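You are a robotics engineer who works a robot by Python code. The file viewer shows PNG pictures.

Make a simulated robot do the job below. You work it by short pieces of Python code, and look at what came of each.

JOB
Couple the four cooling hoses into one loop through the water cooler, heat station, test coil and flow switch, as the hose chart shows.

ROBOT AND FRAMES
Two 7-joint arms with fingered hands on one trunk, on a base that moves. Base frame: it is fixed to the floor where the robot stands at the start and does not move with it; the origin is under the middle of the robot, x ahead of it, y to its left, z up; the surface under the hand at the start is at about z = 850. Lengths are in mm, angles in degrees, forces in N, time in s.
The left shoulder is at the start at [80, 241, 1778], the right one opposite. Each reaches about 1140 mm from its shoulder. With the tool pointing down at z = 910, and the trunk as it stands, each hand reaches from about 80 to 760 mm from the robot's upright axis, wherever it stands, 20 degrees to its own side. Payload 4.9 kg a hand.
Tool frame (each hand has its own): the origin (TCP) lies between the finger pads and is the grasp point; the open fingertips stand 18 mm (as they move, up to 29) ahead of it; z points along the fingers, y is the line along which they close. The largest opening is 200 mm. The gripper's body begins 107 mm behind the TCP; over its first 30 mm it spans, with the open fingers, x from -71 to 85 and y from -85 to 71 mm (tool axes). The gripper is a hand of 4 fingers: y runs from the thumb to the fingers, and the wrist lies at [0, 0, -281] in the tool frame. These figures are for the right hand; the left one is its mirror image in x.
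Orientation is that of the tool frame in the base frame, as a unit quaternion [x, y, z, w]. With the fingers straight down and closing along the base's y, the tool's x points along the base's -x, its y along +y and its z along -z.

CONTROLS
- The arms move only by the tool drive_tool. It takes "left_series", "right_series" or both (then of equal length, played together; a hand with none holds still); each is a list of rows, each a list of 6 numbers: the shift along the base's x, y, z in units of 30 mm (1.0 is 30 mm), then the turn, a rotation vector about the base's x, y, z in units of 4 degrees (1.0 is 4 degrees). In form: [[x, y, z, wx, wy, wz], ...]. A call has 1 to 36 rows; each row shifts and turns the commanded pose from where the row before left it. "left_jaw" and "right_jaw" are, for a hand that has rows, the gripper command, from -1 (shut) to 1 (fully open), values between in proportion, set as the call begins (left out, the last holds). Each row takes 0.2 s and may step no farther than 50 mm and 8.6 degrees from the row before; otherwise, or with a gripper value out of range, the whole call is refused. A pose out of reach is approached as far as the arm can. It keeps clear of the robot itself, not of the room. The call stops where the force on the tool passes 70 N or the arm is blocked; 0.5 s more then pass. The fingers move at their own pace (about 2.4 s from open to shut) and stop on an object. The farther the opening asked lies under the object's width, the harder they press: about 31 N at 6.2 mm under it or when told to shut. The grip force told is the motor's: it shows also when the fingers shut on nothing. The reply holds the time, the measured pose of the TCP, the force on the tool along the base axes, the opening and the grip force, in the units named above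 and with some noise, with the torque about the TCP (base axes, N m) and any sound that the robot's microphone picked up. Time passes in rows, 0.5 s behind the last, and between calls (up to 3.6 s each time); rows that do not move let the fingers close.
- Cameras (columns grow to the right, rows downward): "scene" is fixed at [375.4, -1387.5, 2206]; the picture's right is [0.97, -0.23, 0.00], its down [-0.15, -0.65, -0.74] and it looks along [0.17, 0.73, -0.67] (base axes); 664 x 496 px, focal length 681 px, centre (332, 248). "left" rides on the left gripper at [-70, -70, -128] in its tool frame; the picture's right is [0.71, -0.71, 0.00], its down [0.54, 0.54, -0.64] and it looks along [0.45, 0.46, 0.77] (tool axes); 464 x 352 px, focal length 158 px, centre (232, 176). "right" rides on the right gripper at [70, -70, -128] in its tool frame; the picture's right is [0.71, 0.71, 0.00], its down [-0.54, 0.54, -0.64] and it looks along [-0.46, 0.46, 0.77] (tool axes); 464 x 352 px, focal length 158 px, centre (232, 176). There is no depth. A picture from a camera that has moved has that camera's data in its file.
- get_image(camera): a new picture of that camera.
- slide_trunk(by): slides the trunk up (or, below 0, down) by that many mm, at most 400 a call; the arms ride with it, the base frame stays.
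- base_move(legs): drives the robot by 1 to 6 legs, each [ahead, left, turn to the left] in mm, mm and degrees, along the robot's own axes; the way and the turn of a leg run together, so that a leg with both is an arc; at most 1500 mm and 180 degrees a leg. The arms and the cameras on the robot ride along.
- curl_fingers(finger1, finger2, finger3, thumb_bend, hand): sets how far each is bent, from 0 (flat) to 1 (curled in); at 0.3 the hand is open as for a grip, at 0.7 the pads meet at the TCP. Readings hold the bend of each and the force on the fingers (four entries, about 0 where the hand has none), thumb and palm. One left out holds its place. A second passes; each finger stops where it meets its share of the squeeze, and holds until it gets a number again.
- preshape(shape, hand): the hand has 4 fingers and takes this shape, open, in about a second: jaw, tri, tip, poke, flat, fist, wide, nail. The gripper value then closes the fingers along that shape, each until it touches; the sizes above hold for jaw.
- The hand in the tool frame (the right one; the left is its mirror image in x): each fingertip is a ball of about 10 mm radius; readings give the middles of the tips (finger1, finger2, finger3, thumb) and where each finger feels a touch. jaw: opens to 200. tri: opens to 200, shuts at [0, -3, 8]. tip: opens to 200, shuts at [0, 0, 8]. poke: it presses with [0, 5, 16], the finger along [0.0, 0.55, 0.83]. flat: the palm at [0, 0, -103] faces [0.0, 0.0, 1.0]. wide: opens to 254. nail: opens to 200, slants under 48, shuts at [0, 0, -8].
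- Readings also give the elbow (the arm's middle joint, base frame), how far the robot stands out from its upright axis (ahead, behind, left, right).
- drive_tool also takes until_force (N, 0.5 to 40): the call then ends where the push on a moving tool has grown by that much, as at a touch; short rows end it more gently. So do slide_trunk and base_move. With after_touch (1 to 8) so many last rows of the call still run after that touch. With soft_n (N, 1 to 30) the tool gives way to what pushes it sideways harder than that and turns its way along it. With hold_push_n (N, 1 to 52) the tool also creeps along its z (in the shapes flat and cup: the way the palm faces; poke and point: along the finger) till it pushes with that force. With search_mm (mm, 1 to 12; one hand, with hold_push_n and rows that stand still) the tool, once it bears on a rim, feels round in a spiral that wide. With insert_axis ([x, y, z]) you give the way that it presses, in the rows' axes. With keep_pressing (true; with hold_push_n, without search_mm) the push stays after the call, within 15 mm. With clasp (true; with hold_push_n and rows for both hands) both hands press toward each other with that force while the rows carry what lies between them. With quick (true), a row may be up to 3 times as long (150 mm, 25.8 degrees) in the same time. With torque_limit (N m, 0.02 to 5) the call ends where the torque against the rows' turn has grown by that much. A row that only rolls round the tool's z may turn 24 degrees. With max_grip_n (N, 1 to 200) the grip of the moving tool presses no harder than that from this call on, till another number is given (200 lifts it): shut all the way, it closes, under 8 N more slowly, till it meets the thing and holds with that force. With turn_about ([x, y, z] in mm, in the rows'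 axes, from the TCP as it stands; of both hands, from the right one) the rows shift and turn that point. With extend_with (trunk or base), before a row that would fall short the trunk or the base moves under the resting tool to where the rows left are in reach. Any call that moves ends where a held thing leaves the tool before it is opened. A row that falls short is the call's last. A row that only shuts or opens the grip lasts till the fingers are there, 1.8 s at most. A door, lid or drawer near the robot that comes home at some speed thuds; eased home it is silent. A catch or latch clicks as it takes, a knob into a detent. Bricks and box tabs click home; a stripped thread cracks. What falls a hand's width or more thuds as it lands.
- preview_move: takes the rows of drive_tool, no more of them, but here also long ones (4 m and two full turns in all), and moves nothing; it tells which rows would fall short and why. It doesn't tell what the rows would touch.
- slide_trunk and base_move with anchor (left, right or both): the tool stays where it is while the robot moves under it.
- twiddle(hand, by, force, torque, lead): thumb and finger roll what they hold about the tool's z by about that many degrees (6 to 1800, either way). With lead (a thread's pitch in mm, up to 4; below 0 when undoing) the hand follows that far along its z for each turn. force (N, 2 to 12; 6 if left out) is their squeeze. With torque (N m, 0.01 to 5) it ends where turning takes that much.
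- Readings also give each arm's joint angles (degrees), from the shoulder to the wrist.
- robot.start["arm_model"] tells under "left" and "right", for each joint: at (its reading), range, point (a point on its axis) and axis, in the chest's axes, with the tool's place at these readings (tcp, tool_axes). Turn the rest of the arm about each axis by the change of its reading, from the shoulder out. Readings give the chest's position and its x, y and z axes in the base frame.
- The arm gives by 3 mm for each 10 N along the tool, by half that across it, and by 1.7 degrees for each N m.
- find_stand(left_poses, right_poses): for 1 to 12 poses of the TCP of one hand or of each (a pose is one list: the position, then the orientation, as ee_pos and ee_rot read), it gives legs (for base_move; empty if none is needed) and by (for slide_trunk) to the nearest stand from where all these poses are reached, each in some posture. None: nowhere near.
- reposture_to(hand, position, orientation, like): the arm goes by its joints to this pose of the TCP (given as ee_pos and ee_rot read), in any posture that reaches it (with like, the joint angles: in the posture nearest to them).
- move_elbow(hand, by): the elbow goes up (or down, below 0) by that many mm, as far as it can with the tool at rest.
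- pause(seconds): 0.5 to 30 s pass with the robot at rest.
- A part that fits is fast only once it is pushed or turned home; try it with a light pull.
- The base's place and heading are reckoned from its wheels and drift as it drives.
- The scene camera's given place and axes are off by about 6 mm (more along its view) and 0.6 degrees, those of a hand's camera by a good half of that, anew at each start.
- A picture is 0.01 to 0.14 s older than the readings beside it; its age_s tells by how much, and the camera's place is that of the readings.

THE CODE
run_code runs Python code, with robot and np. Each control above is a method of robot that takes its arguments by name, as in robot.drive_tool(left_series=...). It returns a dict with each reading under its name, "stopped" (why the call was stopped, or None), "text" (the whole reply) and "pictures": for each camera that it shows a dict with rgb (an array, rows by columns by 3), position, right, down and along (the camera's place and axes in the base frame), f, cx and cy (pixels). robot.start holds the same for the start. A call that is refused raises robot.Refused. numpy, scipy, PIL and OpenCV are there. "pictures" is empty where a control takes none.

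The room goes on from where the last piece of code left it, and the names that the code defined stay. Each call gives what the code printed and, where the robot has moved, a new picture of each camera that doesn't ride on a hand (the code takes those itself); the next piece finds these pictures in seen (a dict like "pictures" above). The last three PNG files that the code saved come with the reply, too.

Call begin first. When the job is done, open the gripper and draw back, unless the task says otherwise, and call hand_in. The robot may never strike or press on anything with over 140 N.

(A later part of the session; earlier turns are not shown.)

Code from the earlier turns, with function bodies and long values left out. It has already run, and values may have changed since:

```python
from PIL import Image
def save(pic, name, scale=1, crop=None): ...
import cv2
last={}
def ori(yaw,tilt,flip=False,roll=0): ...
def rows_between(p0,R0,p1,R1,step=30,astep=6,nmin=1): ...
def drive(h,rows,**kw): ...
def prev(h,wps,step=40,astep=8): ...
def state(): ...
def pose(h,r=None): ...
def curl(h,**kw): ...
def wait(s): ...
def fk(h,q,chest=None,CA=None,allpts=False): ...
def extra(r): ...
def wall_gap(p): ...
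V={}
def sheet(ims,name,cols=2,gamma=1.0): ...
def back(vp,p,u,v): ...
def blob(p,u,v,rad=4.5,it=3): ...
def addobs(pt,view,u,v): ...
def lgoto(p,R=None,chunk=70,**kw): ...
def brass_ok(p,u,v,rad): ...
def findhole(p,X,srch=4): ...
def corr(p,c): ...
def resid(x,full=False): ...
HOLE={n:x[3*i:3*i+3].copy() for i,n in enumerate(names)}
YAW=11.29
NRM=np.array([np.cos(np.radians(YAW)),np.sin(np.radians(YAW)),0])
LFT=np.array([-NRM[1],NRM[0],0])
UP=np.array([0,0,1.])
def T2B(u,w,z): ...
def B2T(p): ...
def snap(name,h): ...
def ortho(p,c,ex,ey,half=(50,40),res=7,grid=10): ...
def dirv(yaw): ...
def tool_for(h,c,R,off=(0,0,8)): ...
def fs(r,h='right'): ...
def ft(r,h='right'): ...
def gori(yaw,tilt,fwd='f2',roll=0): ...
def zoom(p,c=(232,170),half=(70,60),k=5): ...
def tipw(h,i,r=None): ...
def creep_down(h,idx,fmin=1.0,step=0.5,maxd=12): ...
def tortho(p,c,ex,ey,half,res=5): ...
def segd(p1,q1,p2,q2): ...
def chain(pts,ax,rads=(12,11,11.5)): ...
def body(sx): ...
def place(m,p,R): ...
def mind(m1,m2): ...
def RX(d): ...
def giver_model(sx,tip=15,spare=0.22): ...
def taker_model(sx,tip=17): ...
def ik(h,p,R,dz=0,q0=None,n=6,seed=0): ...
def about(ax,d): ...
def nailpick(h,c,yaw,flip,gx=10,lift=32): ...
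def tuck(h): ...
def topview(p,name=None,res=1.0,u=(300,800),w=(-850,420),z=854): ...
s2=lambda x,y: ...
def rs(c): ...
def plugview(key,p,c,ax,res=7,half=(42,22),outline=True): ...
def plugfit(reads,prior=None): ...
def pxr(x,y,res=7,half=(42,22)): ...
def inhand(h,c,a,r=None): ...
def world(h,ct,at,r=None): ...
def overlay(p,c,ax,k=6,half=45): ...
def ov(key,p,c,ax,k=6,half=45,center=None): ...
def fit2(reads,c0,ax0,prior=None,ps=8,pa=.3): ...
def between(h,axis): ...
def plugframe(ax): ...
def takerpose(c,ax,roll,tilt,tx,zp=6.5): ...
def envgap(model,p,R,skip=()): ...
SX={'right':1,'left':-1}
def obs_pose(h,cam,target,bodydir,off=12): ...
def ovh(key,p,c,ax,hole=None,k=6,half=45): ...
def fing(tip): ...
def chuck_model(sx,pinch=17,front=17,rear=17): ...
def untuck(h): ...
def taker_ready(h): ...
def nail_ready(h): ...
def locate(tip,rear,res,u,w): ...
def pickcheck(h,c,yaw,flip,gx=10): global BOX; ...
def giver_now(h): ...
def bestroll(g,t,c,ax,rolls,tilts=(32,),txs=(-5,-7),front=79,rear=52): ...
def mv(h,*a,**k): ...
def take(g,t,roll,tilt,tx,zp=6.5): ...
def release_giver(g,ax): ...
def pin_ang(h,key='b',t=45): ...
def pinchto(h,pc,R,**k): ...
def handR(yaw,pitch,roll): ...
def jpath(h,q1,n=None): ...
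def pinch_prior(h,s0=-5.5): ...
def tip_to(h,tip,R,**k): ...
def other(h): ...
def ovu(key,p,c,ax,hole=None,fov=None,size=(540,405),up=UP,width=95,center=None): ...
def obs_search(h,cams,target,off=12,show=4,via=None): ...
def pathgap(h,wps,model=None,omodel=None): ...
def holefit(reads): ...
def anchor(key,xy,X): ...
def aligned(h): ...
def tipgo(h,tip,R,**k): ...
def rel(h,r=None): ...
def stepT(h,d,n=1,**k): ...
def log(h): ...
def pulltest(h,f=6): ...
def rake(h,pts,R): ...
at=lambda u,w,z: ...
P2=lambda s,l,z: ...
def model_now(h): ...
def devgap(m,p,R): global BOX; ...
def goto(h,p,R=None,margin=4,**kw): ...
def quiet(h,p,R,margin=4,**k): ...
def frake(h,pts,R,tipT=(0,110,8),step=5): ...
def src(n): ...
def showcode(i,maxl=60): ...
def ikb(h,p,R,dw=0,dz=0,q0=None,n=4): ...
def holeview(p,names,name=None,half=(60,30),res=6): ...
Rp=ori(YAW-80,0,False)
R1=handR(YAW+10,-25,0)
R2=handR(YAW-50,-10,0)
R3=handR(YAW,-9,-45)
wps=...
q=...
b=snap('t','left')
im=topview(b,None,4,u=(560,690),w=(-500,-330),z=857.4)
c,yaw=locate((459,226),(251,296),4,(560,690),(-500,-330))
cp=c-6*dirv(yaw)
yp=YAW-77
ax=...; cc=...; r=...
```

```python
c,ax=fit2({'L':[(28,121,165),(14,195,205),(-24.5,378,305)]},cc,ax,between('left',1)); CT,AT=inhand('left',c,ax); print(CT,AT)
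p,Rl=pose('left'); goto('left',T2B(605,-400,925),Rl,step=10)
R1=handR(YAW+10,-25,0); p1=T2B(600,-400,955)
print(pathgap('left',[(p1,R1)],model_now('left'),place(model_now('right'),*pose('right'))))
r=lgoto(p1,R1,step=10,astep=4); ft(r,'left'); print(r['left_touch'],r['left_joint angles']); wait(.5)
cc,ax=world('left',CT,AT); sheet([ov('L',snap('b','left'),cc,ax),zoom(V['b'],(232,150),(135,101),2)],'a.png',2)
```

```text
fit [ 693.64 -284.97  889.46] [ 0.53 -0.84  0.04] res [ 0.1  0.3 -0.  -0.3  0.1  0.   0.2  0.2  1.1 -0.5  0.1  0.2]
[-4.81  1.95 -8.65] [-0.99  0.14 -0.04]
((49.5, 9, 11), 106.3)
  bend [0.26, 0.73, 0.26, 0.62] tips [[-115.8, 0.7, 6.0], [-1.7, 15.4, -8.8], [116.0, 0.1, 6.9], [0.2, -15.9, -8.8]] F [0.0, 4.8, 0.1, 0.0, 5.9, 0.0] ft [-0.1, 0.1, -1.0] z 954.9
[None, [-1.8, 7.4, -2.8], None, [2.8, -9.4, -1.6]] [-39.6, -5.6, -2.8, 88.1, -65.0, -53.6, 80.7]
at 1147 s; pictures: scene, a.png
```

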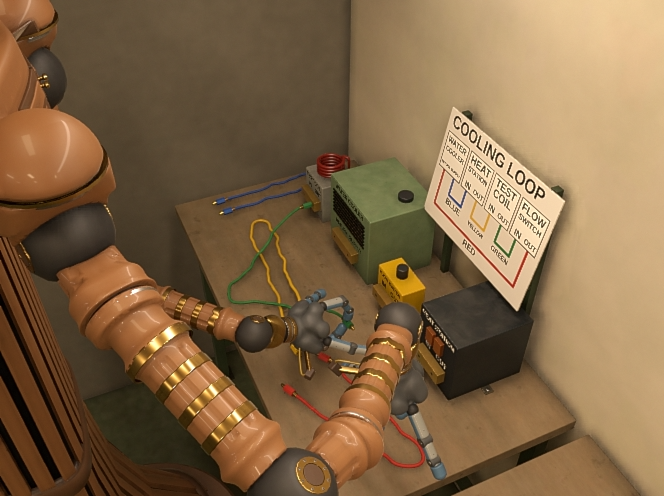

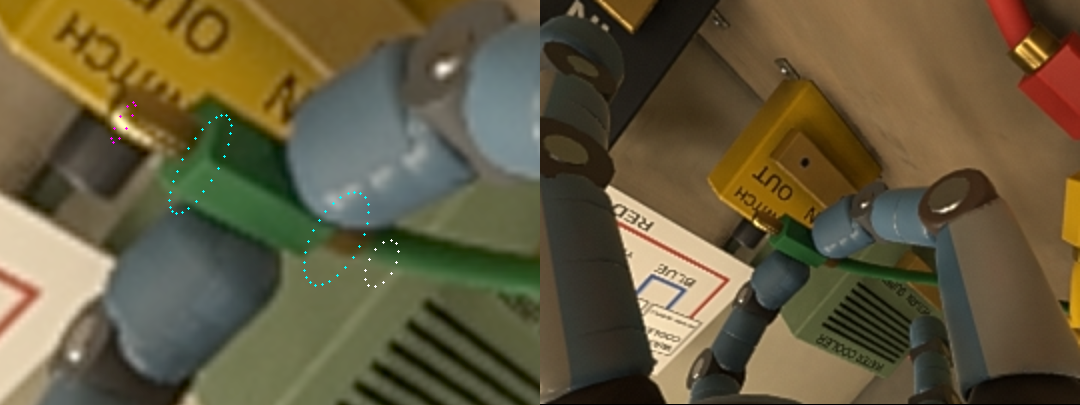

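```python
R2=handR(YAW-55,-5,0); p2=T2B(600,-440,965)
q0=np.array(last['left_joint angles'])
o=ik('left',p2,R2,q0=[-32,-2,15,76,-80,45,75])[0]; print(o[:4])
def jplan(h,q1,n=None):
    q0=np.array(last[h+'_joint angles']); q1=np.array(q1,float); n=n or int(np.abs(q1-q0).max()/4)+1
    return [fk(h,q0+(q1-q0)*i/n) for i in range(n+1)]
ps=jplan('left',o[2]); m=model_now('left'); M=place(model_now('right'),*pose('right'))
for p_,R_ in ps[::3]: print(B2T(p_),B2T(R_.apply([0,0,1])),envgap(m,p_,R_),mind(M,place(m,p_,R_))[0])
```

```text
(0.0, 62.0, array([-32.,  -4.,  24.,  73., -76.,  48.,  67.]), array([  70., -161., 1171.]))
[ 595.96 -400.73  958.31] [ 0.89  0.16 -0.42] (52.9, 9, 11) 127.2
[ 623.25 -411.39  957.39] [ 0.92  0.04 -0.38] (49.4, 9, 11) 133.2
[ 643.39 -421.34  956.95] [ 0.93 -0.09 -0.34] (46.4, 9, 11) 141.4
[ 656.23 -430.19  956.72] [ 0.93 -0.21 -0.31] (37.6, 2, 5) 146.0
[ 661.72 -437.52  956.58] [ 0.9  -0.34 -0.27] (21.6, 2, 5) 146.8
[ 659.98 -442.91  956.58] [ 0.86 -0.45 -0.24] (15.4, 2, 5) 147.4
[ 651.24 -445.9   956.91] [ 0.8  -0.57 -0.2 ] (15.2, 2, 5) 143.5
[ 635.87 -446.08  957.86] [ 0.73 -0.67 -0.16] (18.2, 2, 5) 135.3
[ 614.33 -443.04  959.77] [ 0.64 -0.76 -0.12] (26.5, 2, 5) 130.9
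at 1147 s; pictures: none, as the robot has not moved
```

```python
def jgo(h,p,R,qguess,minc=12,dry=False,**kw):
    o=ik(h,p,R,q0=qguess)[0]; print('target',o[:4])
    ps=jplan(h,o[2]); m=model_now(h); oh=other(h); M=place(model_now(oh),*pose(oh))
    g=min(envgap(m,a,A) for a,A in ps); d=min(mind(M,place(m,a,A))[0] for a,A in ps[::2]); print('gaps',g,d,'zmin',min(a[2] for a,A in ps).round())
    if dry: return
    if g[0]<minc or d<minc or o[0]>2: raise RuntimeError('joint path not clear')
    rows=[]
    for (a,A),(b,B) in zip(ps[:-1],ps[1:]): rows+=rows_between(a,A,b,B,30,7)
    r=drive(h,rows,**kw); print(r[h+'_joint angles'],B2T(r[h+'_ee_pos'])); return r
goto('left',T2B(570,-400,958),step=8)
r=jgo('left',T2B(585,-440,965),R2,o[2]); ft(r,'left'); print(r['left_touch']); wait(1)
cc,ax=world('left',[0,0,0],[-.7,0,.7]); sheet([ov('L',snap('b','left'),cc,ax),zoom(V['b'],(232,150),(135,101),2)],'a.png',2)
```

```text
target (0.0, 60.0, array([-34.,  -6.,  24.,  75., -75.,  47.,  67.]), array([  56., -152., 1171.]))
gaps (25.4, 2, 5) 123.7 zmin 956.0
[-66.4, -9.4, 48.8, 75.6, -67.1, 41.2, 65.2] [ 586.07 -440.16  959.5 ]
  bend [0.26, 0.73, 0.26, 0.63] tips [[-115.8, 0.7, 6.0], [-0.5, 14.6, -9.4], [116.0, 0.1, 6.9], [0.0, -15.4, -8.2]] F [0.0, 6.0, 0.0, 0.0, 7.2, 0.1] ft [0.2, 0.3, 0.5] z 959.5
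[None, [-2.2, 9.9, -2.0], None, [-0.2, -7.8, -3.7]]
at 1155 s; pictures: scene, a.png
```

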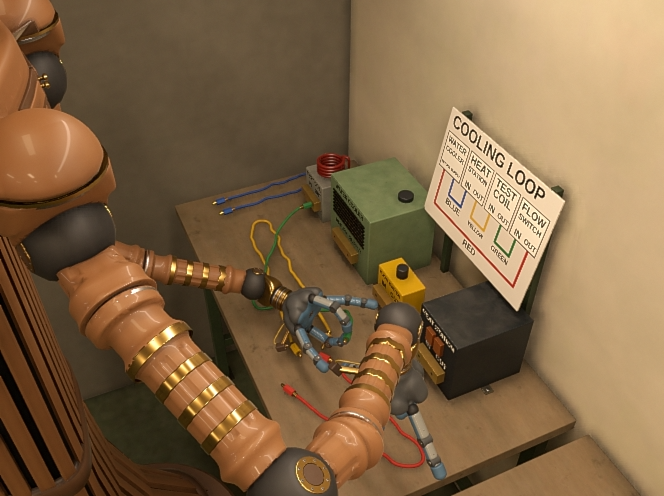

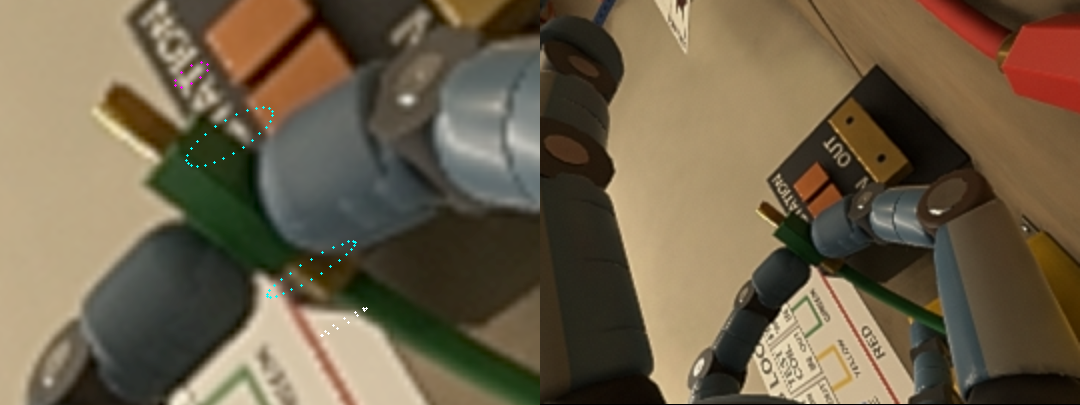

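```python
c,ax=fit2({'L':[(28,103,100),(14,178,150),(-24.5,345,287)]},*world('left',[-8,0,-1],[-.97,0,.2]),between('left',1)); CT,AT=inhand('left',c,ax); print(CT,AT)
a=snap('a','right'); s=snap('s','scene')
sheet([np.array(Image.fromarray(a['rgb']).resize((696,528),Image.LANCZOS)),np.array(Image.fromarray(s['rgb']).crop((250,260,400,374)).resize((695,528),Image.LANCZOS))],'a.png',2,0.8)
save(V['b'],'b.png',2)
```

```text
fit [ 650.78 -317.66  960.22] [-0.63 -0.78  0.04] res [ 1.2 -0.1 -1.6  0.1  0.5 -0.1 -0.4  0.6  0.1  0.4  0.2  0.1]
[-7.    0.03 -6.79] [-0.99  0.05  0.09]
at 1155 s; pictures: a.png, b.png
```

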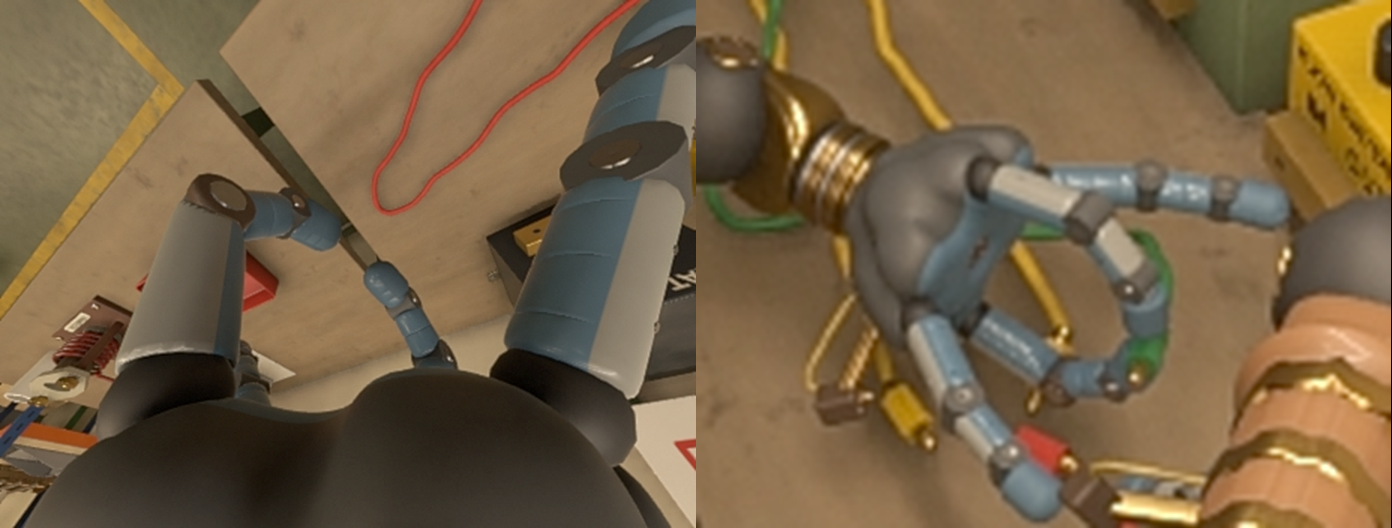

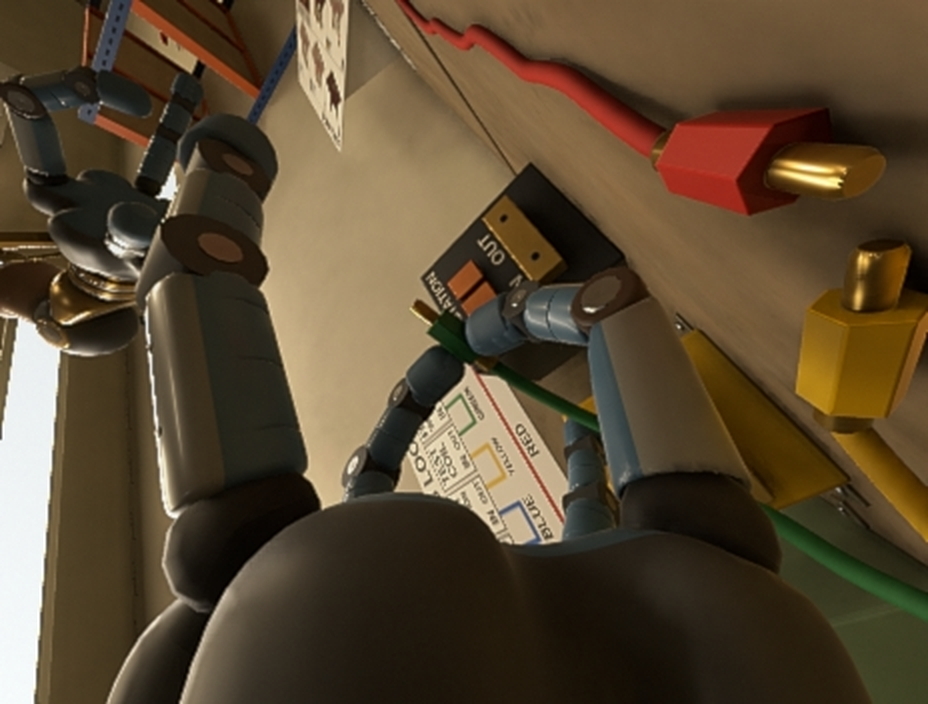

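```python
ims=[]
def lookL(h='left',t=30):
    sx=-SX[h]  # tail side for flip False on left
    return zoom(snap('b',h),(232,160),(90,68),3)
for b_ in (0.5,0.58,0.64,0.68):
    r=curl('left',finger3=b_); ft(r,'left'); print(r.get('left_touch')); ims.append(lookL())
    if min(r['left_finger forces'][1],r['left_finger forces'][4])<1.5 or r['left_finger forces'][2]>2.5: break
sheet(ims,'a.png',2,0.75)
```

```text
bend [0.26, 0.73, 0.32, 0.63] tips [[-115.8, 0.7, 6.0], [-0.5, 14.6, -9.4], [103.4, -0.3, 10.4], [0.0, -15.4, -8.2]] F [0.0, 5.7, 0.1, 0.1, 6.7, 0.0] ft [0.3, -0.8, -0.6] z 959.5
[None, [-2.8, 8.0, -2.0], None, [0.2, -7.8, -2.8]]
  bend [0.26, 0.73, 0.37, 0.63] tips [[-115.8, 0.7, 6.0], [-0.5, 14.6, -9.4], [90.5, 0.2, 14.2], [0.0, -15.4, -8.2]] F [0.1, 5.7, 0.1, 0.0, 6.7, 0.0] ft [-0.4, 0.9, -1.0] z 959.5
[None, [-2.6, 9.0, -1.9], None, [0.1, -8.4, -3.2]]
  bend [0.26, 0.73, 0.42, 0.63] tips [[-115.8, 0.7, 6.0], [-0.5, 14.6, -9.4], [77.1, -0.4, 15.6], [0.0, -15.4, -8.2]] F [0.0, 5.7, 0.0, 0.0, 6.8, 0.0] ft [0.1, -0.4, -0.5] z 959.5
[None, [-1.5, 8.4, -2.8], None, [-0.2, -8.3, -2.4]]
  bend [0.26, 0.76, 0.49, 0.62] tips [[-115.8, 0.7, 6.0], [-0.3, 9.7, -12.1], [58.4, 0.4, 15.4], [0.4, -11.3, -11.2]] F [0.0, 0.1, 0.0, 0.1, 0.1, 0.0] ft [-0.3, 0.1, 0.2] z 959.7
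None
at 1159 s; pictures: scene, a.png
```

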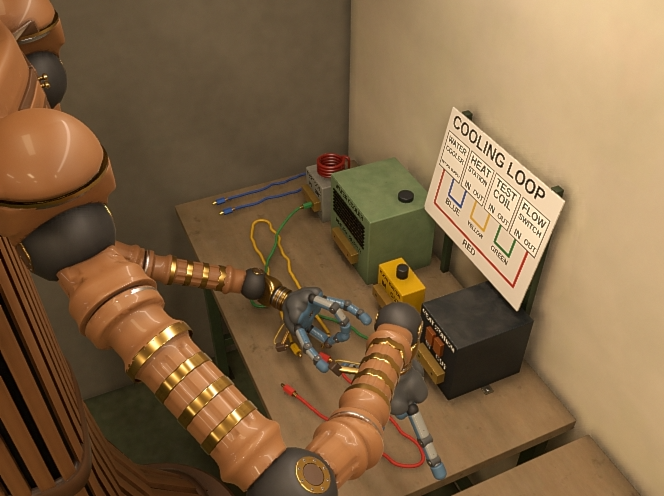

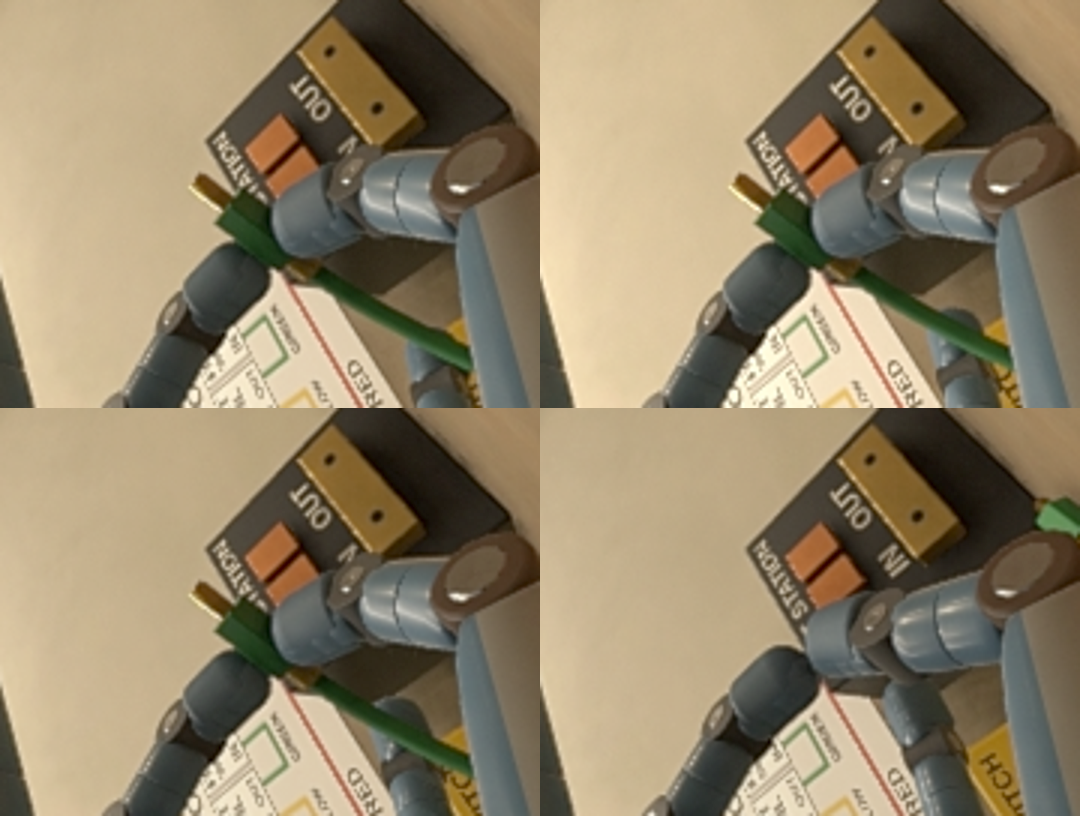

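```python
print(extra(last))
MIS=['g2 fell ~10 cm from left nail pinch onto table at t=1159']
p,Rl=pose('left'); r=goto('left',p+UP*40,Rl,until_force=4)
r=drive('left',[[0]*6]*3,max_grip_n=200)
r=lgoto(T2B(500,-260,1030),handR(YAW-25,-10,-45)); print(r['left_joint angles'])
curl('left',finger2=0.53,thumb_bend=0.42); wait(2); curl('left',finger1=0.635,finger3=0.635); ft(wait(2.5),'left')
r=goto('right',T2B(590,-520,990),ori(YAW-80,0,False)); wait(.5)
a=snap('t','right'); topview(a,'a.png',2.5,u=(440,740),w=(-620,-240),z=857.4)
topview(snap('s','scene'),'b.png',1.0)
```

```text
['heard: thud', 'stops so far: 2, the hardest at 89 N']
[-36.0, -35.2, 17.1, 108.1, -30.2, 7.6, 84.0]
  bend [0.63, 0.53, 0.63, 0.43] tips [[-28.3, 0.5, 8.7], [0.2, 51.9, 7.5], [26.8, -0.1, 7.7], [0.0, -78.8, 8.4]] F [0.0, 0.0, 0.0, 0.0, 0.0, 0.0] ft [0.4, 0.6, 0.1] z 1029.2
at 1176 s; pictures: scene, a.png, b.png
```

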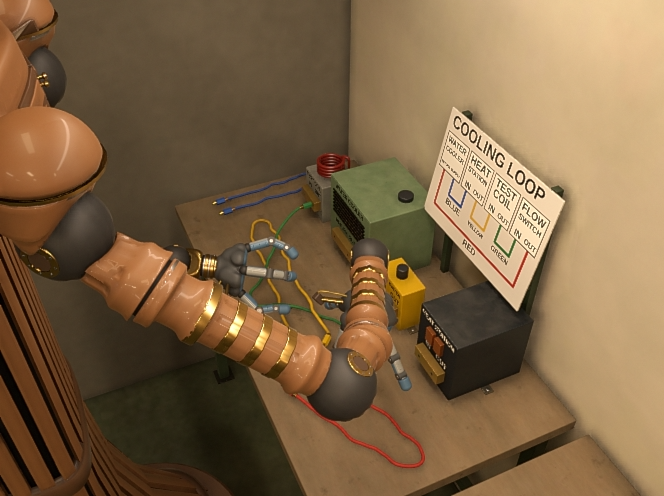

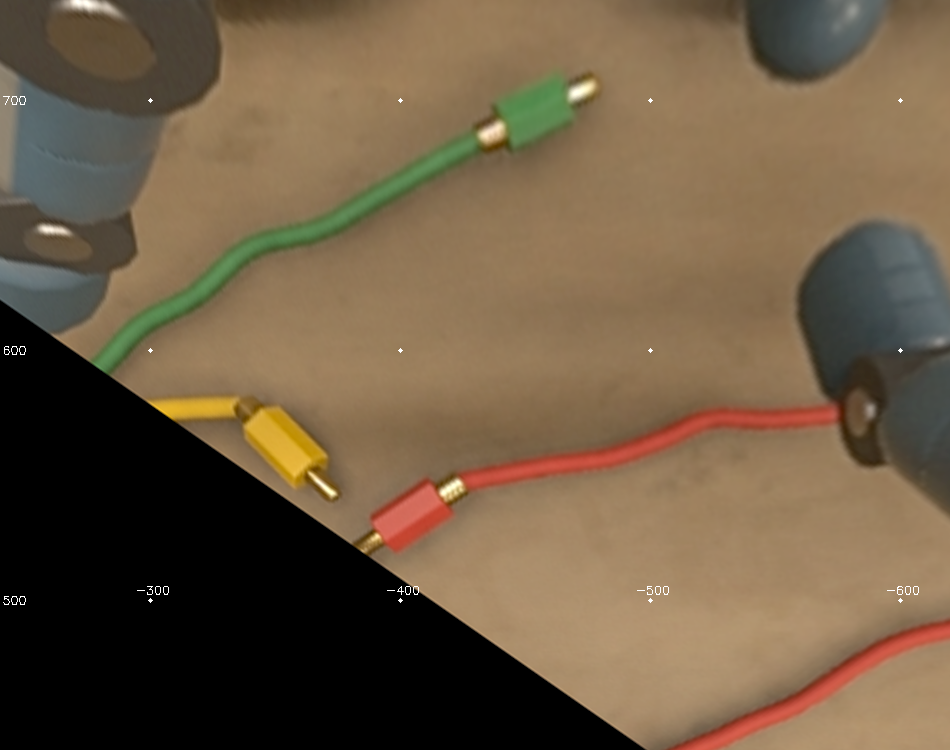

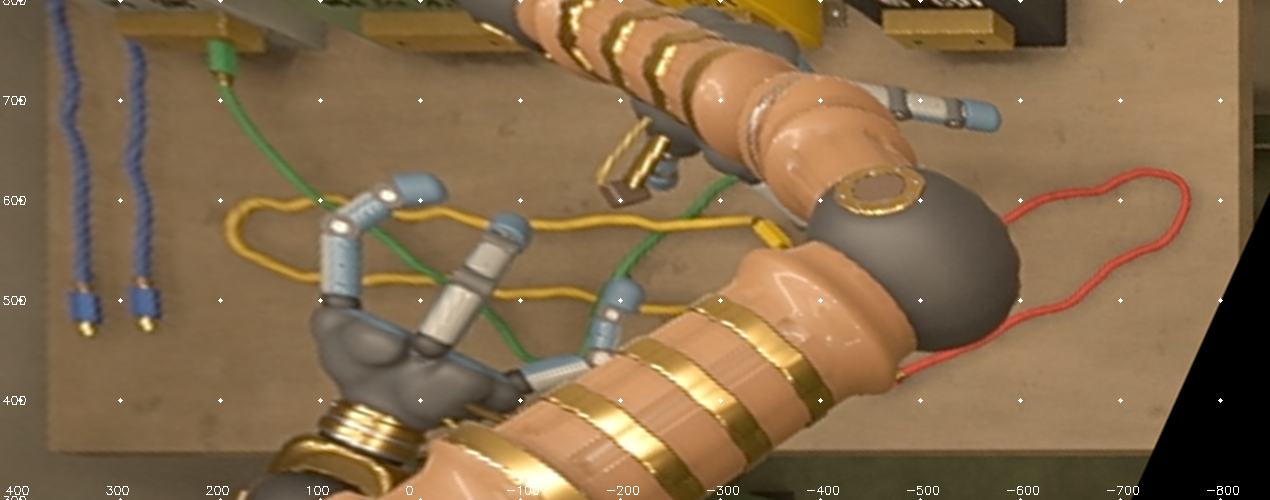

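```python
c,yaw=locate((598,84),(476,138),2.5,(440,740),(-620,-240))
goto('right',T2B(560,-560,1020))
curl('right',finger2=0.3,thumb_bend=0.66); wait(2); curl('right',finger1=0.66,finger3=0.66); ft(wait(3))
Rf=gori(YAW,-12)
at_=lambda u,w,z:T2B(u,w,z)-Rf.apply((0,110,8))
print(last['right_joint angles'],prev('right',[(at_(660,-480,960),Rf),(at_(716,-440,900),Rf),(at_(716,-440,858),Rf)]))
m=model_now('right')
for w_ in (-436,-440,-445): print(w_,devgap(m,at_(717,w_,860),Rf),devgap(m,at_(717,w_,900),Rf))
print(pathgap('right',[(at_(660,-480,960),Rf),(at_(716,-440,900),Rf)],m,place(model_now('left'),*pose('left'))))
```

```text
plug [ 694.89 -453.2   857.4 ] yaw -54.8 len 53.4
  bend [0.4, 0.35, 0.43, 0.66] tips [[80.8, 0.1, 16.8], [0.8, 96.4, 9.9], [-74.2, -0.1, 19.4], [0.6, -20.7, 9.0]] F [0.0, 0.0, 0.0, 0.1, 0.1, 0.1] ft [0.2, 0.3, -0.6] z 1020.1
[46.6, 60.2, -107.7, 102.3, 56.5, -81.2, 52.5] every row is in reach
right fingertips at the last pose, as now bent (base frame): [[665.0, -234.0, 871.0], [775.0, -295.0, 857.0], [695.0, -385.0, 869.0], [664.0, -317.0, 883.0]]
-436 (39.8, 6, 5) (40.0, 6, 1)
-440 (40.7, 6, 2) (40.7, 6, 2)
-445 (36.5, 6, 2) (36.5, 6, 2)
((41.2, 6, 2), 82.9)
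at 1184 s; pictures: scene
```

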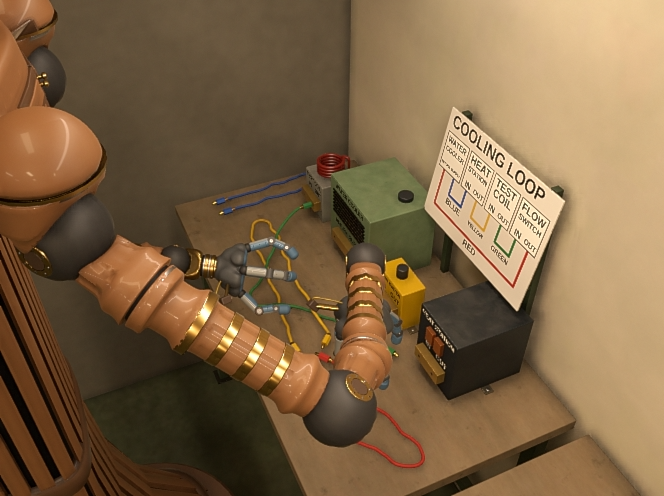

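```python
drive('right',[[0]*6]*2,max_grip_n=200); curl('right',finger1=0.66,finger3=0.66,finger2=0.3,thumb_bend=0.66); ft(wait(2))
if last['right_bend'][0]>0.63 and last['right_bend'][1]<0.33:
    goto('right',at_(660,-470,960),Rf)
    z=frake('right',[(718,-436),(680,-455),(636,-466)],Rf)
    p,_=pose('right'); quiet('right',p+NRM*6+UP*25,Rf); goto('right',p+UP*110-NRM*30-LFT*60,Rf); wait(.5)
    a=snap('t','right'); topview(a,'a.png',2.5,u=(440,740),w=(-660,-280),z=857.4)
```

```text
bend [0.66, 0.3, 0.66, 0.66] tips [[20.7, -0.3, 8.8], [0.9, 109.5, 8.0], [-20.0, -0.1, 7.9], [0.6, -20.7, 9.0]] F [0.0, 0.0, 0.0, 0.1, 0.0, 0.0] ft [0.3, -0.4, 0.2] z 1020.1
  goto err [ 0.64 -2.07 -2.3 ] 0.1 ["right joints allow a turn about the tool's z of: [140.0, -230.0]", 'stops so far: 2, the hardest at 89 N']
stopped in row 11 (right hand): the force on the tool changed by as much as was asked; the [ 611.54 -436.17  890.8 ] [0.2, 0.8, 0.0]
z 861.304533204176 [0.1, 0.0, 0.0, 0.0, 0.0, 0.1]
at 1204 s; pictures: scene, a.png
```

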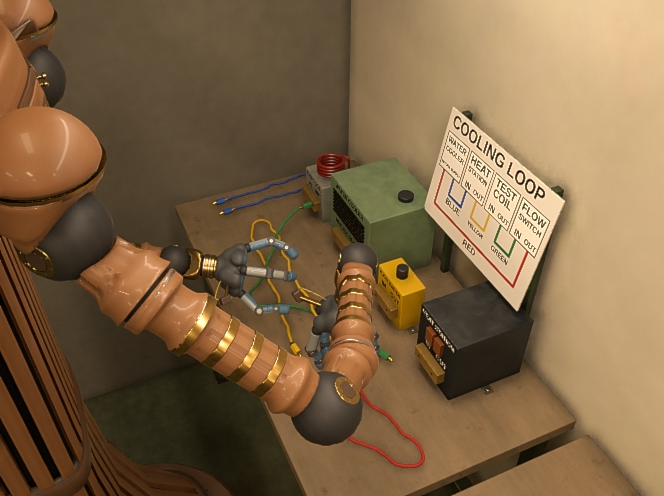

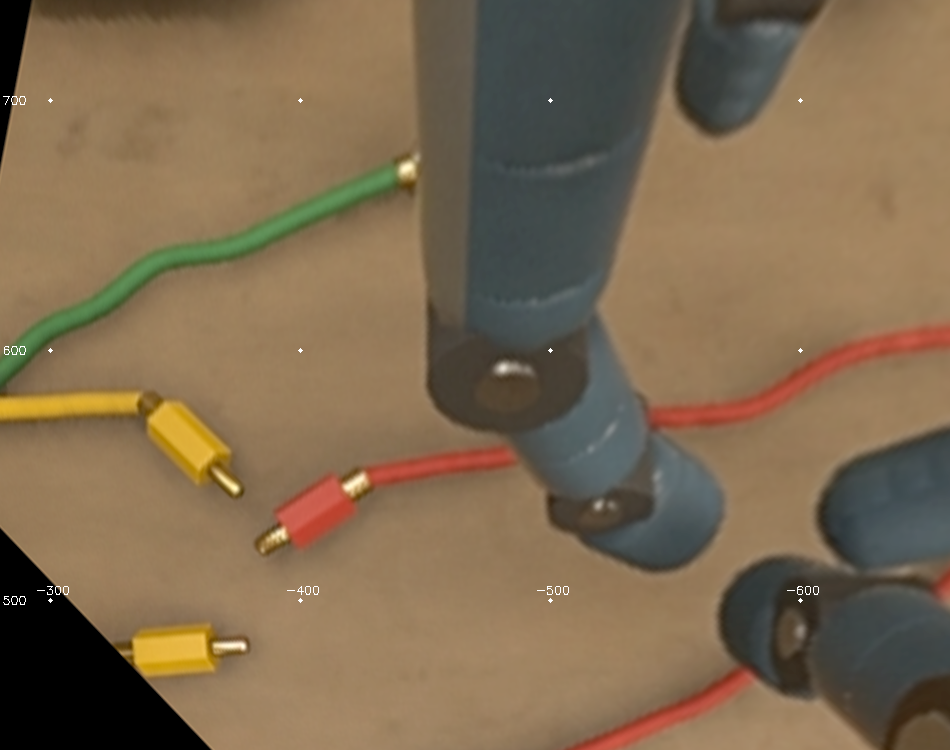

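```python
goto('right',T2B(500,-590,1000),Rf); wait(.5)
a=snap('t','right'); topview(a,'a.png',2.5,u=(440,740),w=(-660,-280),z=857.4)
```

```text
at 1205 s; pictures: scene, a.png
```

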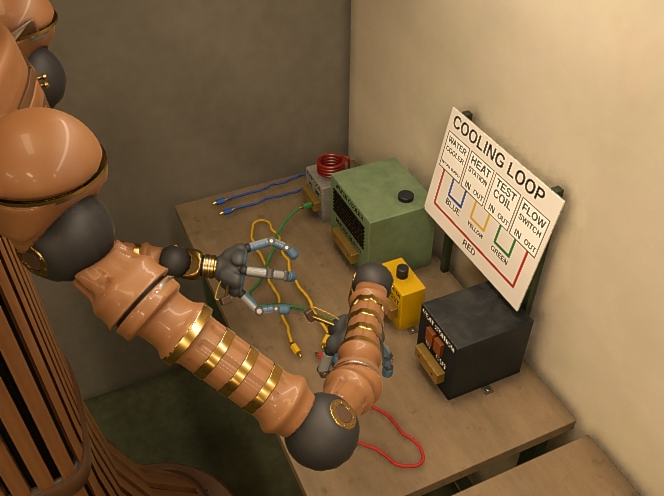

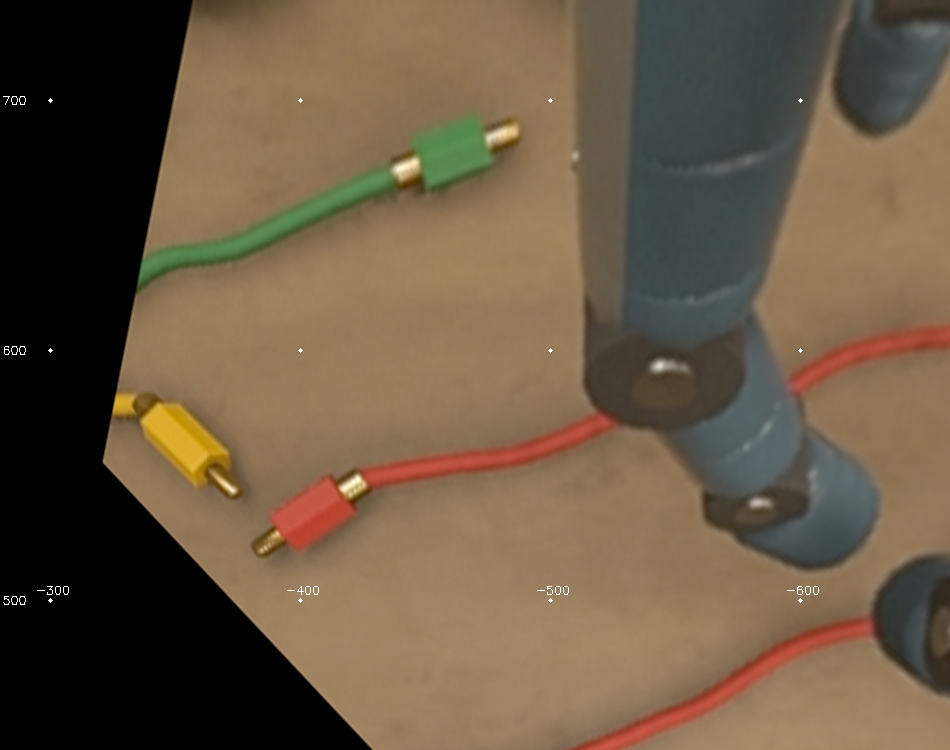

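```python
goto('right',at_(680,-470,940),Rf)
z=frake('right',[(706,-453),(670,-465),(625,-476)],Rf)
a1=snap('t1','right'); s1=snap('s1','scene'); ft(last)
p,_=pose('right'); quiet('right',p+NRM*30,Rf,step=3); quiet('right',p+NRM*30+UP*30,Rf); goto('right',T2B(500,-600,1000),Rf); wait(.5)
a=snap('t','right')
sheet([topview(a1,None,2,u=(500,740),w=(-600,-330),z=857.4),topview(a,None,2,u=(500,740),w=(-600,-330),z=857.4)],'a.png',2)
```

```text
stopped in row 12 (right hand): the force on the tool changed by as much as was asked; the [ 598.29 -451.47  890.7 ] [0.2, 0.4, 0.7]
z 861.2045332041761 [0.0, 0.9, 0.0, 0.0, 0.1, 0.1]
  bend [0.66, 0.29, 0.66, 0.66] tips [[20.7, -0.3, 8.8], [-0.2, 110.9, 7.4], [-20.0, -0.1, 7.9], [0.6, -20.7, 9.0]] F [0.0, 0.2, 0.1, 0.1, 0.0, 0.0] ft [0.2, 0.1, 0.4] z 891.7
  goto err [-0.69  3.1   1.6 ] 0.2 ["right joints allow a turn about the tool's z of: [140.0, -230.0]", 'stops so far: 2, the hardest at 89 N']
at 1224 s; pictures: scene, a.png
```

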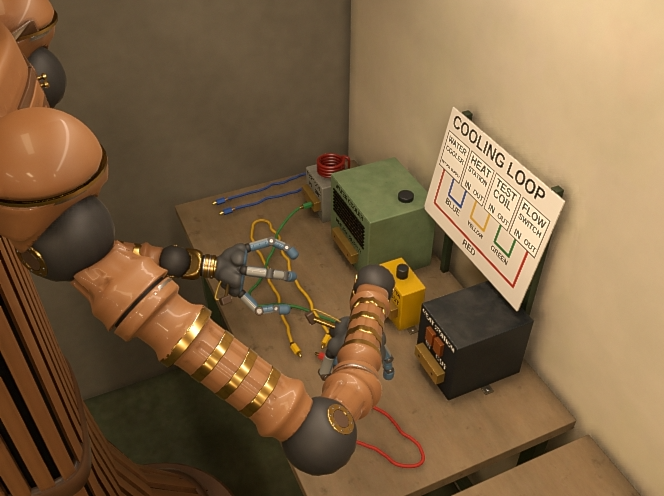

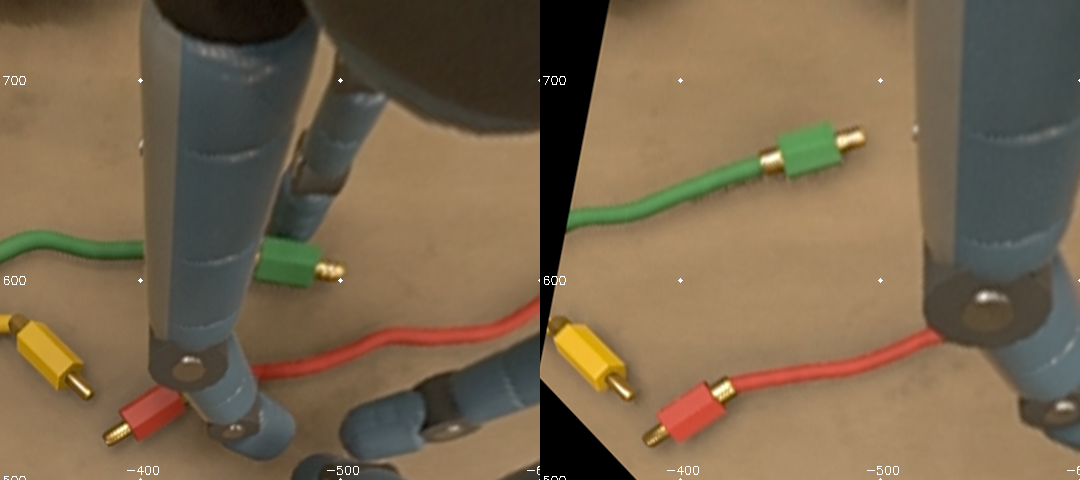

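```python
c,yaw=locate((865-540,135),(761-540,163),2,(500,740),(-600,-330))
for yp in (yaw,yaw-6,yaw-12):
    print(yp-YAW); pickcheck('right',c+5*dirv(yaw),yp,False,0)
def takerpose(c,ax,roll,tilt,tx,zp=6.5,fl=False):
    Rr=plugframe(ax)*RX(roll)*gori(0,tilt,'th' if fl else 'f2'); return c+ax*tx-Rr.apply([0,0,zp]),Rr
def bestroll(g,t,c,ax,rolls,tilts=(32,),txs=(-5,-7),fl=False,G=None,show=6):
    front,rear=(52,79) if fl else (79,52)
    G=G or giver_now(g); sx=SX[t]; res=[]
    for tilt in tilts:
      for roll in rolls:
        for tx in txs:
            pp,RR=takerpose(c,ax,roll,tilt,tx,fl=fl)
            a=mind(G,place(chuck_model(sx,17,front,rear),pp,RR)); b=min(mind(G,place(chuck_model(sx,27,front,rear),pp-RR.apply([0,0,d]),RR)) for d in (0,15,35))
            res.append((float(min(a[0],b[0])),tilt,roll,tx,(float(a[0]),)+a[1:],(float(b[0]),)+b[1:],envgap(chuck_model(sx,27,front,rear),pp,RR)[0]))
    res.sort(reverse=True)
    for x in res[:show]: print(x)
    return res
ST=T2B(630,-430,935); PY=YAW-70
for pitch in (0,20):
    ax=dirv(PY)*np.cos(np.radians(pitch))+UP*np.sin(np.radians(pitch))
    G=place(giver_model(1,16),ST+6*ax+UP*1,ori(PY,0,False))
    bestroll('right','left',ST,ax,(70,80,90),(25,35,45),(-6,),True,G)
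    pp,RR=takerpose(ST,ax,80,35,-6,fl=True); print(B2T(RR.apply([0,0,1])),ik('left',pp,RR,q0=last['left_joint angles'])[0][:4],ik('left',pp,RR,q0=[-20,-5,0,80,0,30,60])[0][:4])
```

```text
plug [ 665.05 -464.81  857.4 ] yaw -63.6 len 53.9
-74.93151184050788
gap (15.0, 17, 2) (0.0, 43.0, array([ 14.,  42., -76.,  53.,  43., -72.,  25.]), array([ 354., -692., 1294.]))
-80.93151184050788
gap (9.6, 17, 2) (0.0, 43.0, array([ 14.,  42., -76.,  53.,  43., -72.,  31.]), array([ 354., -692., 1293.]))
-86.93151184050788
gap (4.8, 17, 2) (0.0, 43.0, array([ 14.,  42., -76.,  53.,  43., -72.,  37.]), array([ 353., -692., 1293.]))
(-0.8, 25, 90, -6, (-0.8, 2, 5), (2.4, 8, 6), 10.0)
(-3.0, 25, 80, -6, (-3.0, 2, 5), (1.6, 8, 6), 20.6)
(-5.2, 25, 70, -6, (-5.2, 2, 5), (-0.7, 2, 5), 31.0)
(-6.6, 35, 90, -6, (-5.8, 8, 6), (-6.6, 8, 6), 10.0)
(-7.2, 35, 80, -6, (-6.2, 8, 6), (-7.2, 8, 6), 19.8)
(-8.0, 35, 70, -6, (-6.6, 8, 6), (-8.0, 8, 6), 29.5)
[ 0.95 -0.26 -0.14] (0.0, 59.0, array([-20.,  -7.,  -8.,  75.,  45.,  19.,  53.]), array([  35., -168., 1170.])) (0.0, 59.0, array([-20.,  -7.,  -8.,  75.,  45.,  19.,  53.]), array([  35., -168., 1170.]))
(1.3, 25, 90, -6, (1.3, 2, 5), (6.7, 2, 5), -6.7)
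(1.2, 45, 90, -6, (1.2, 2, 5), (6.6, 2, 5), -33.8)
(1.2, 35, 90, -6, (1.2, 2, 5), (6.6, 2, 5), -20.1)
(-0.7, 25, 80, -6, (-0.7, 2, 5), (4.1, 2, 5), 12.5)
(-0.8, 45, 80, -6, (-0.8, 2, 5), (4.0, 2, 5), -3.7)
(-0.8, 35, 80, -6, (-0.8, 2, 5), (4.0, 2, 5), 4.3)
[ 0.96 -0.28  0.06] (0.0, 58.0, array([-30.,  -2.,   0.,  60.,  24.,  38.,  92.]), array([  71., -179., 1171.])) (0.0, 58.0, array([-30.,  -2.,   0.,  60.,  24.,  38.,  92.]), array([  71., -179., 1171.]))
at 1224 s; pictures: none, as the robot has not moved
```

```python
goto('right',T2B(580,-560,1020),ori(YAW-75,0,False)); nail_ready('right')
ST=T2B(615,-440,940); PY=YAW-72
pp,RR=takerpose(ST,dirv(PY),75,27,-7,fl=True)
pw=pp-RR.apply([0,0,190])+LFT*30+UP*10
print(B2T(pw),prev('left',[(pw,RR)]),ik('left',pw,RR,q0=[-20,-5,0,80,0,30,60])[0][:4],ik('left',pp,RR,q0=[-20,-5,0,80,0,30,60])[0][:4])
r=goto('right',T2B(630,-468,945),ori(YAW-75,0,False)); wait(.5)
a=snap('t','right'); topview(a,'a.png',4,u=(600,730),w=(-550,-380),z=857.4)
```

```text
goto err [ 1.69 -0.99 -2.7 ] 0.3 ["right joints allow a turn about the tool's z of: [160.0, -230.0]", 'stops so far: 2, the hardest at 89 N']
  bend [0.0, 0.7, 0.0, 0.59] f2 [-0.5, 25.7, -7.7] th [0.7, -24.8, -8.2] F [0.0, 0.0, 0.1, 0.1, 0.1, 0.1] w 30.0 ft [-0.6, -0.3, -0.6] z 1017.3
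[ 424.43 -370.76  995.31] every row is in reach
left fingertips at the last pose, as now bent (base frame): [[503.0, -279.0, 1020.0], [494.0, -231.0, 987.0], [490.0, -286.0, 967.0], [501.0, -361.0, 1003.0]] (0.0, 33.0, array([-30., -33., -11., 105.,  82.,  30.,  18.]), array([-131.,  -70., 1220.])) (0.0, 53.0, array([ 21., -13., -43.,  81.,  65.,  16.,  28.]), array([  -3., -219., 1175.]))
at 1236 s; pictures: scene, a.png
```

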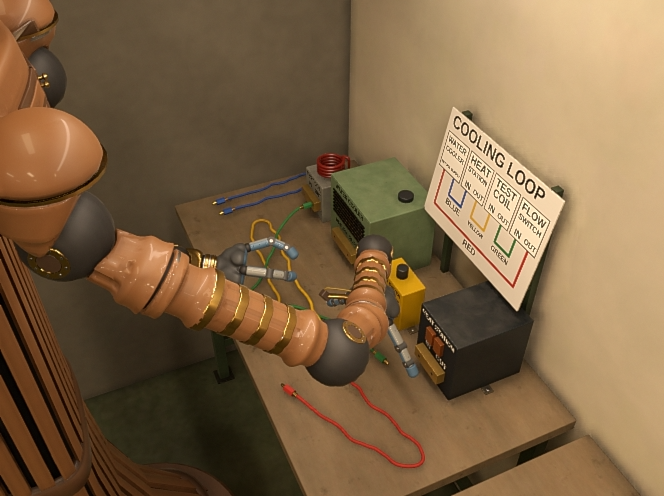

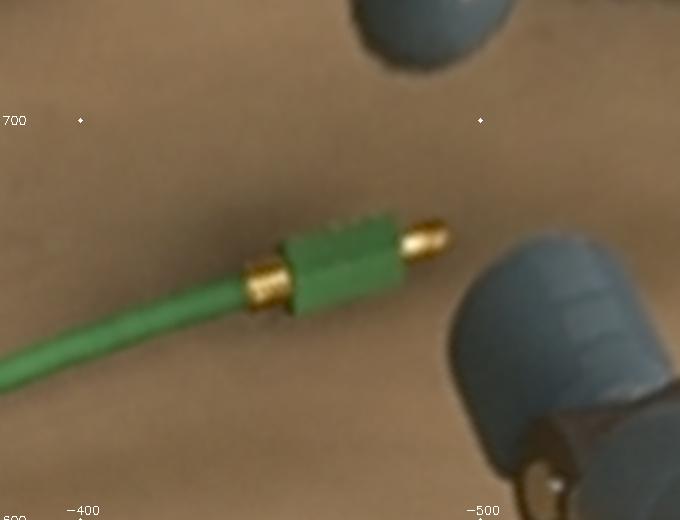

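```python
c,yaw=locate((451,236),(247,289),4,(600,730),(-550,-380))
pw=pp-RR.apply([0,0,170])+LFT*60+UP*10
jgo('left',pw,RR,[-30,-33,-11,105,82,30,18])
cp=c+6*dirv(yaw); yp=yaw
if pickcheck('right',cp,yp,False,0)>5:
    goto('right',cp+[0,0,55],ori(yp,0,False))
    ok=nailpick('right',cp,yp,False,gx=0); print(ok)
    if ok:
        r=drive('right',[[0]*6]*3,max_grip_n=9); ft(r); print(r['right_touch'])
        cc,ax=world('right',[6,0,-2],[-1,0,0]); sheet([ov('R',snap('a','right'),cc,ax),zoom(V['a'],(232,150),(135,101),2)],'a.png',2)
```

```text
plug [ 663.93 -465.56  857.4 ] yaw -64.1 len 52.7
target (0.0, 33.0, array([-24., -33.,  -9., 105.,  77.,  23.,  21.]), array([-142.,  -86., 1221.]))
gaps (80.3, 0, 11) 78.2 zmin 992.0
[-1.2, -35.9, -16.7, 104.8, 43.3, 10.6, 45.8] [ 447.68 -349.81  991.3 ]
gap (13.6, 17, 2) (0.0, 43.0, array([ 15.,  42., -76.,  53.,  43., -72.,  25.]), array([ 353., -695., 1293.]))
touch [747.3, -331.3, 852.9] [ 744.85 -331.96  857.4 ] [0.0, 0.0, 0.0, 0.1, 0.0, 0.0]
  bend [0.0, 0.72, 0.13, 0.62] tips [[145.3, 0.0, -11.3], [-0.2, 16.7, -7.0], [-135.1, 0.0, -4.7], [-0.1, -17.1, -7.7]] F [0.0, 5.1, 2.8, 0.0, 5.0, 0.0] ft [-0.1, -0.2, 6.7] z 853.0
  bend [0.16, 0.72, 0.23, 0.62] tips [[128.8, 0.0, 0.0], [-0.2, 16.7, -7.0], [-120.9, 0.3, 3.9], [0.7, -15.5, -8.3]] F [0.1, 4.9, 0.0, 0.1, 4.9, 0.0] ft [0.5, -0.5, 0.1] z 882.8
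13.1 5.1
True
  bend [0.22, 0.72, 0.26, 0.62] tips [[120.8, 0.2, 4.8], [-0.2, 16.7, -7.0], [-116.1, 0.1, 5.9], [0.7, -15.5, -8.3]] F [0.0, 7.9, 0.0, 0.1, 8.2, 0.0] ft [0.1, 1.1, -0.6] z 883.7
[None, [0.0, 10.7, -5.6], None, [-0.1, -9.3, -6.5]]
at 1254 s; pictures: scene, a.png
```

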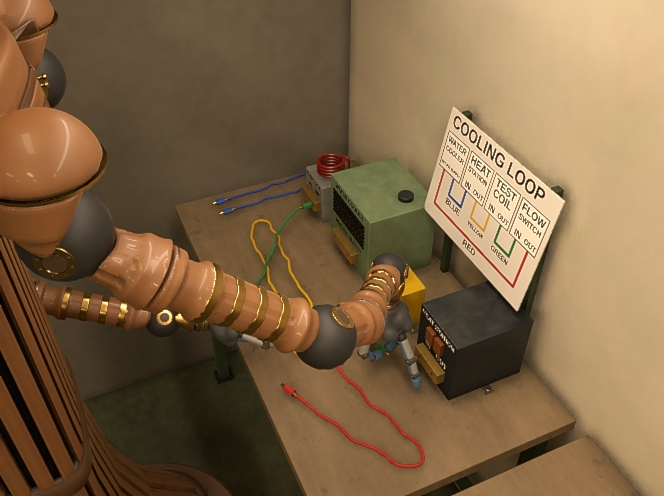

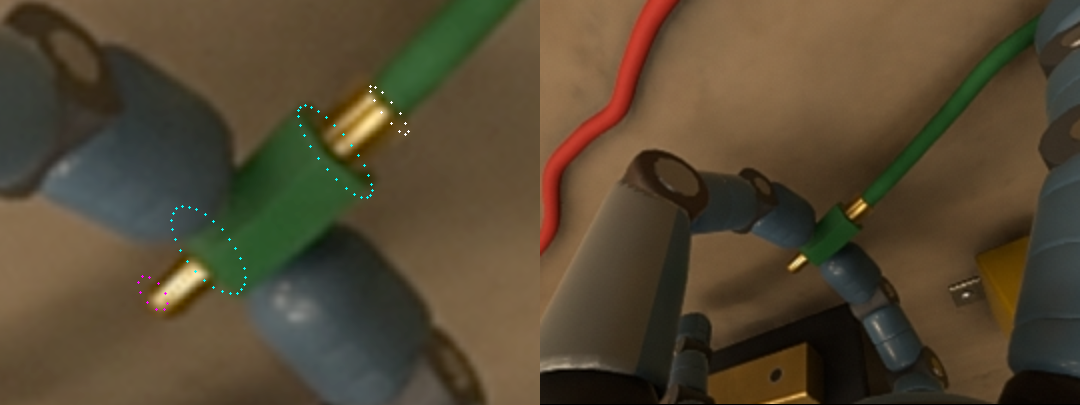

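```python
c,ax=fit2({'R':[(28,152,307),(14,200,266),(-24.5,390,102)]},cc,ax,between('right',1)); CT,AT=inhand('right',c,ax); print(CT,AT)
ST=T2B(620,-440,935)
Rg=about(dirv(PY),-12)*ori(PY,0,False); pg=ST-Rg.apply(CT)
print(prev('right',[(pg,Rg)]),envgap(giver_model(1),pg,Rg))
r=goto('right',pg,Rg,step=10,astep=3,fine=True); ft(r); print(r['right_touch'],r['right_joint angles'])
pp,RR=takerpose(ST,dirv(PY),75,27,-7,fl=True)
w2=(pp-RR.apply([0,0,62]),RR)
g=pathgap('left',[w2],chuck_model(-1,27,52,79),giver_now('right')); print(g)
if g[1]>8:
    r=lgoto(*w2,step=15,fine=True); print(r['left_joint angles']); ft(wait(.5))
    c,ax=world('right',CT,AT)
    sheet([ov('R',snap('a','right'),c,ax),ov('L',snap('b','left'),c,ax,k=9,half=30),zoom(V['a'],(232,150),(135,101),2),zoom(V['b'],(232,150),(135,101),2)],'a.png',2)
```

```text
fit [ 744.26 -326.29  885.85] [ 0.4  -0.9   0.16] res [-0.1  1.  -0.  -2.4 -0.1  1.3  0.1 -0.   0.   0.1  0.5 -0.6]
[ 5.48  0.39 -2.18] [-0.99 -0.03 -0.16]
every row is in reach
right fingertips at the last pose, as now bent (base frame): [[636.0, -210.0, 928.0], [712.0, -307.0, 936.0], [752.0, -417.0, 926.0], [684.0, -322.0, 944.0]] (41.9, 17, 1)
  bend [0.24, 0.72, 0.26, 0.62] tips [[118.8, -0.5, 5.4], [-0.2, 16.7, -7.0], [-116.1, 0.1, 5.9], [0.7, -15.5, -8.3]] F [0.1, 7.9, 0.0, 0.1, 7.7, 0.0] ft [-0.8, 0.0, -1.5] z 934.0
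[None, [-0.4, 10.2, -5.7], None, [0.3, -9.5, -5.6]] [15.7, 54.9, -93.6, 62.3, 66.0, -81.9, 32.7]
((39.7, 0, 11), 19.9)
[8.4, -19.5, -31.7, 88.0, 62.6, 16.5, 28.1]
  bend [0.24, 0.73, 0.26, 0.63] tips [[118.8, -0.5, 5.4], [-0.1, 16.1, -7.9], [-116.1, 0.1, 5.9], [-0.4, -14.8, -8.2]] F [0.0, 7.2, 0.0, 0.1, 6.9, 0.1] ft [0.1, -0.1, -0.3] z 934.4
at 1262 s; pictures: scene, a.png
```

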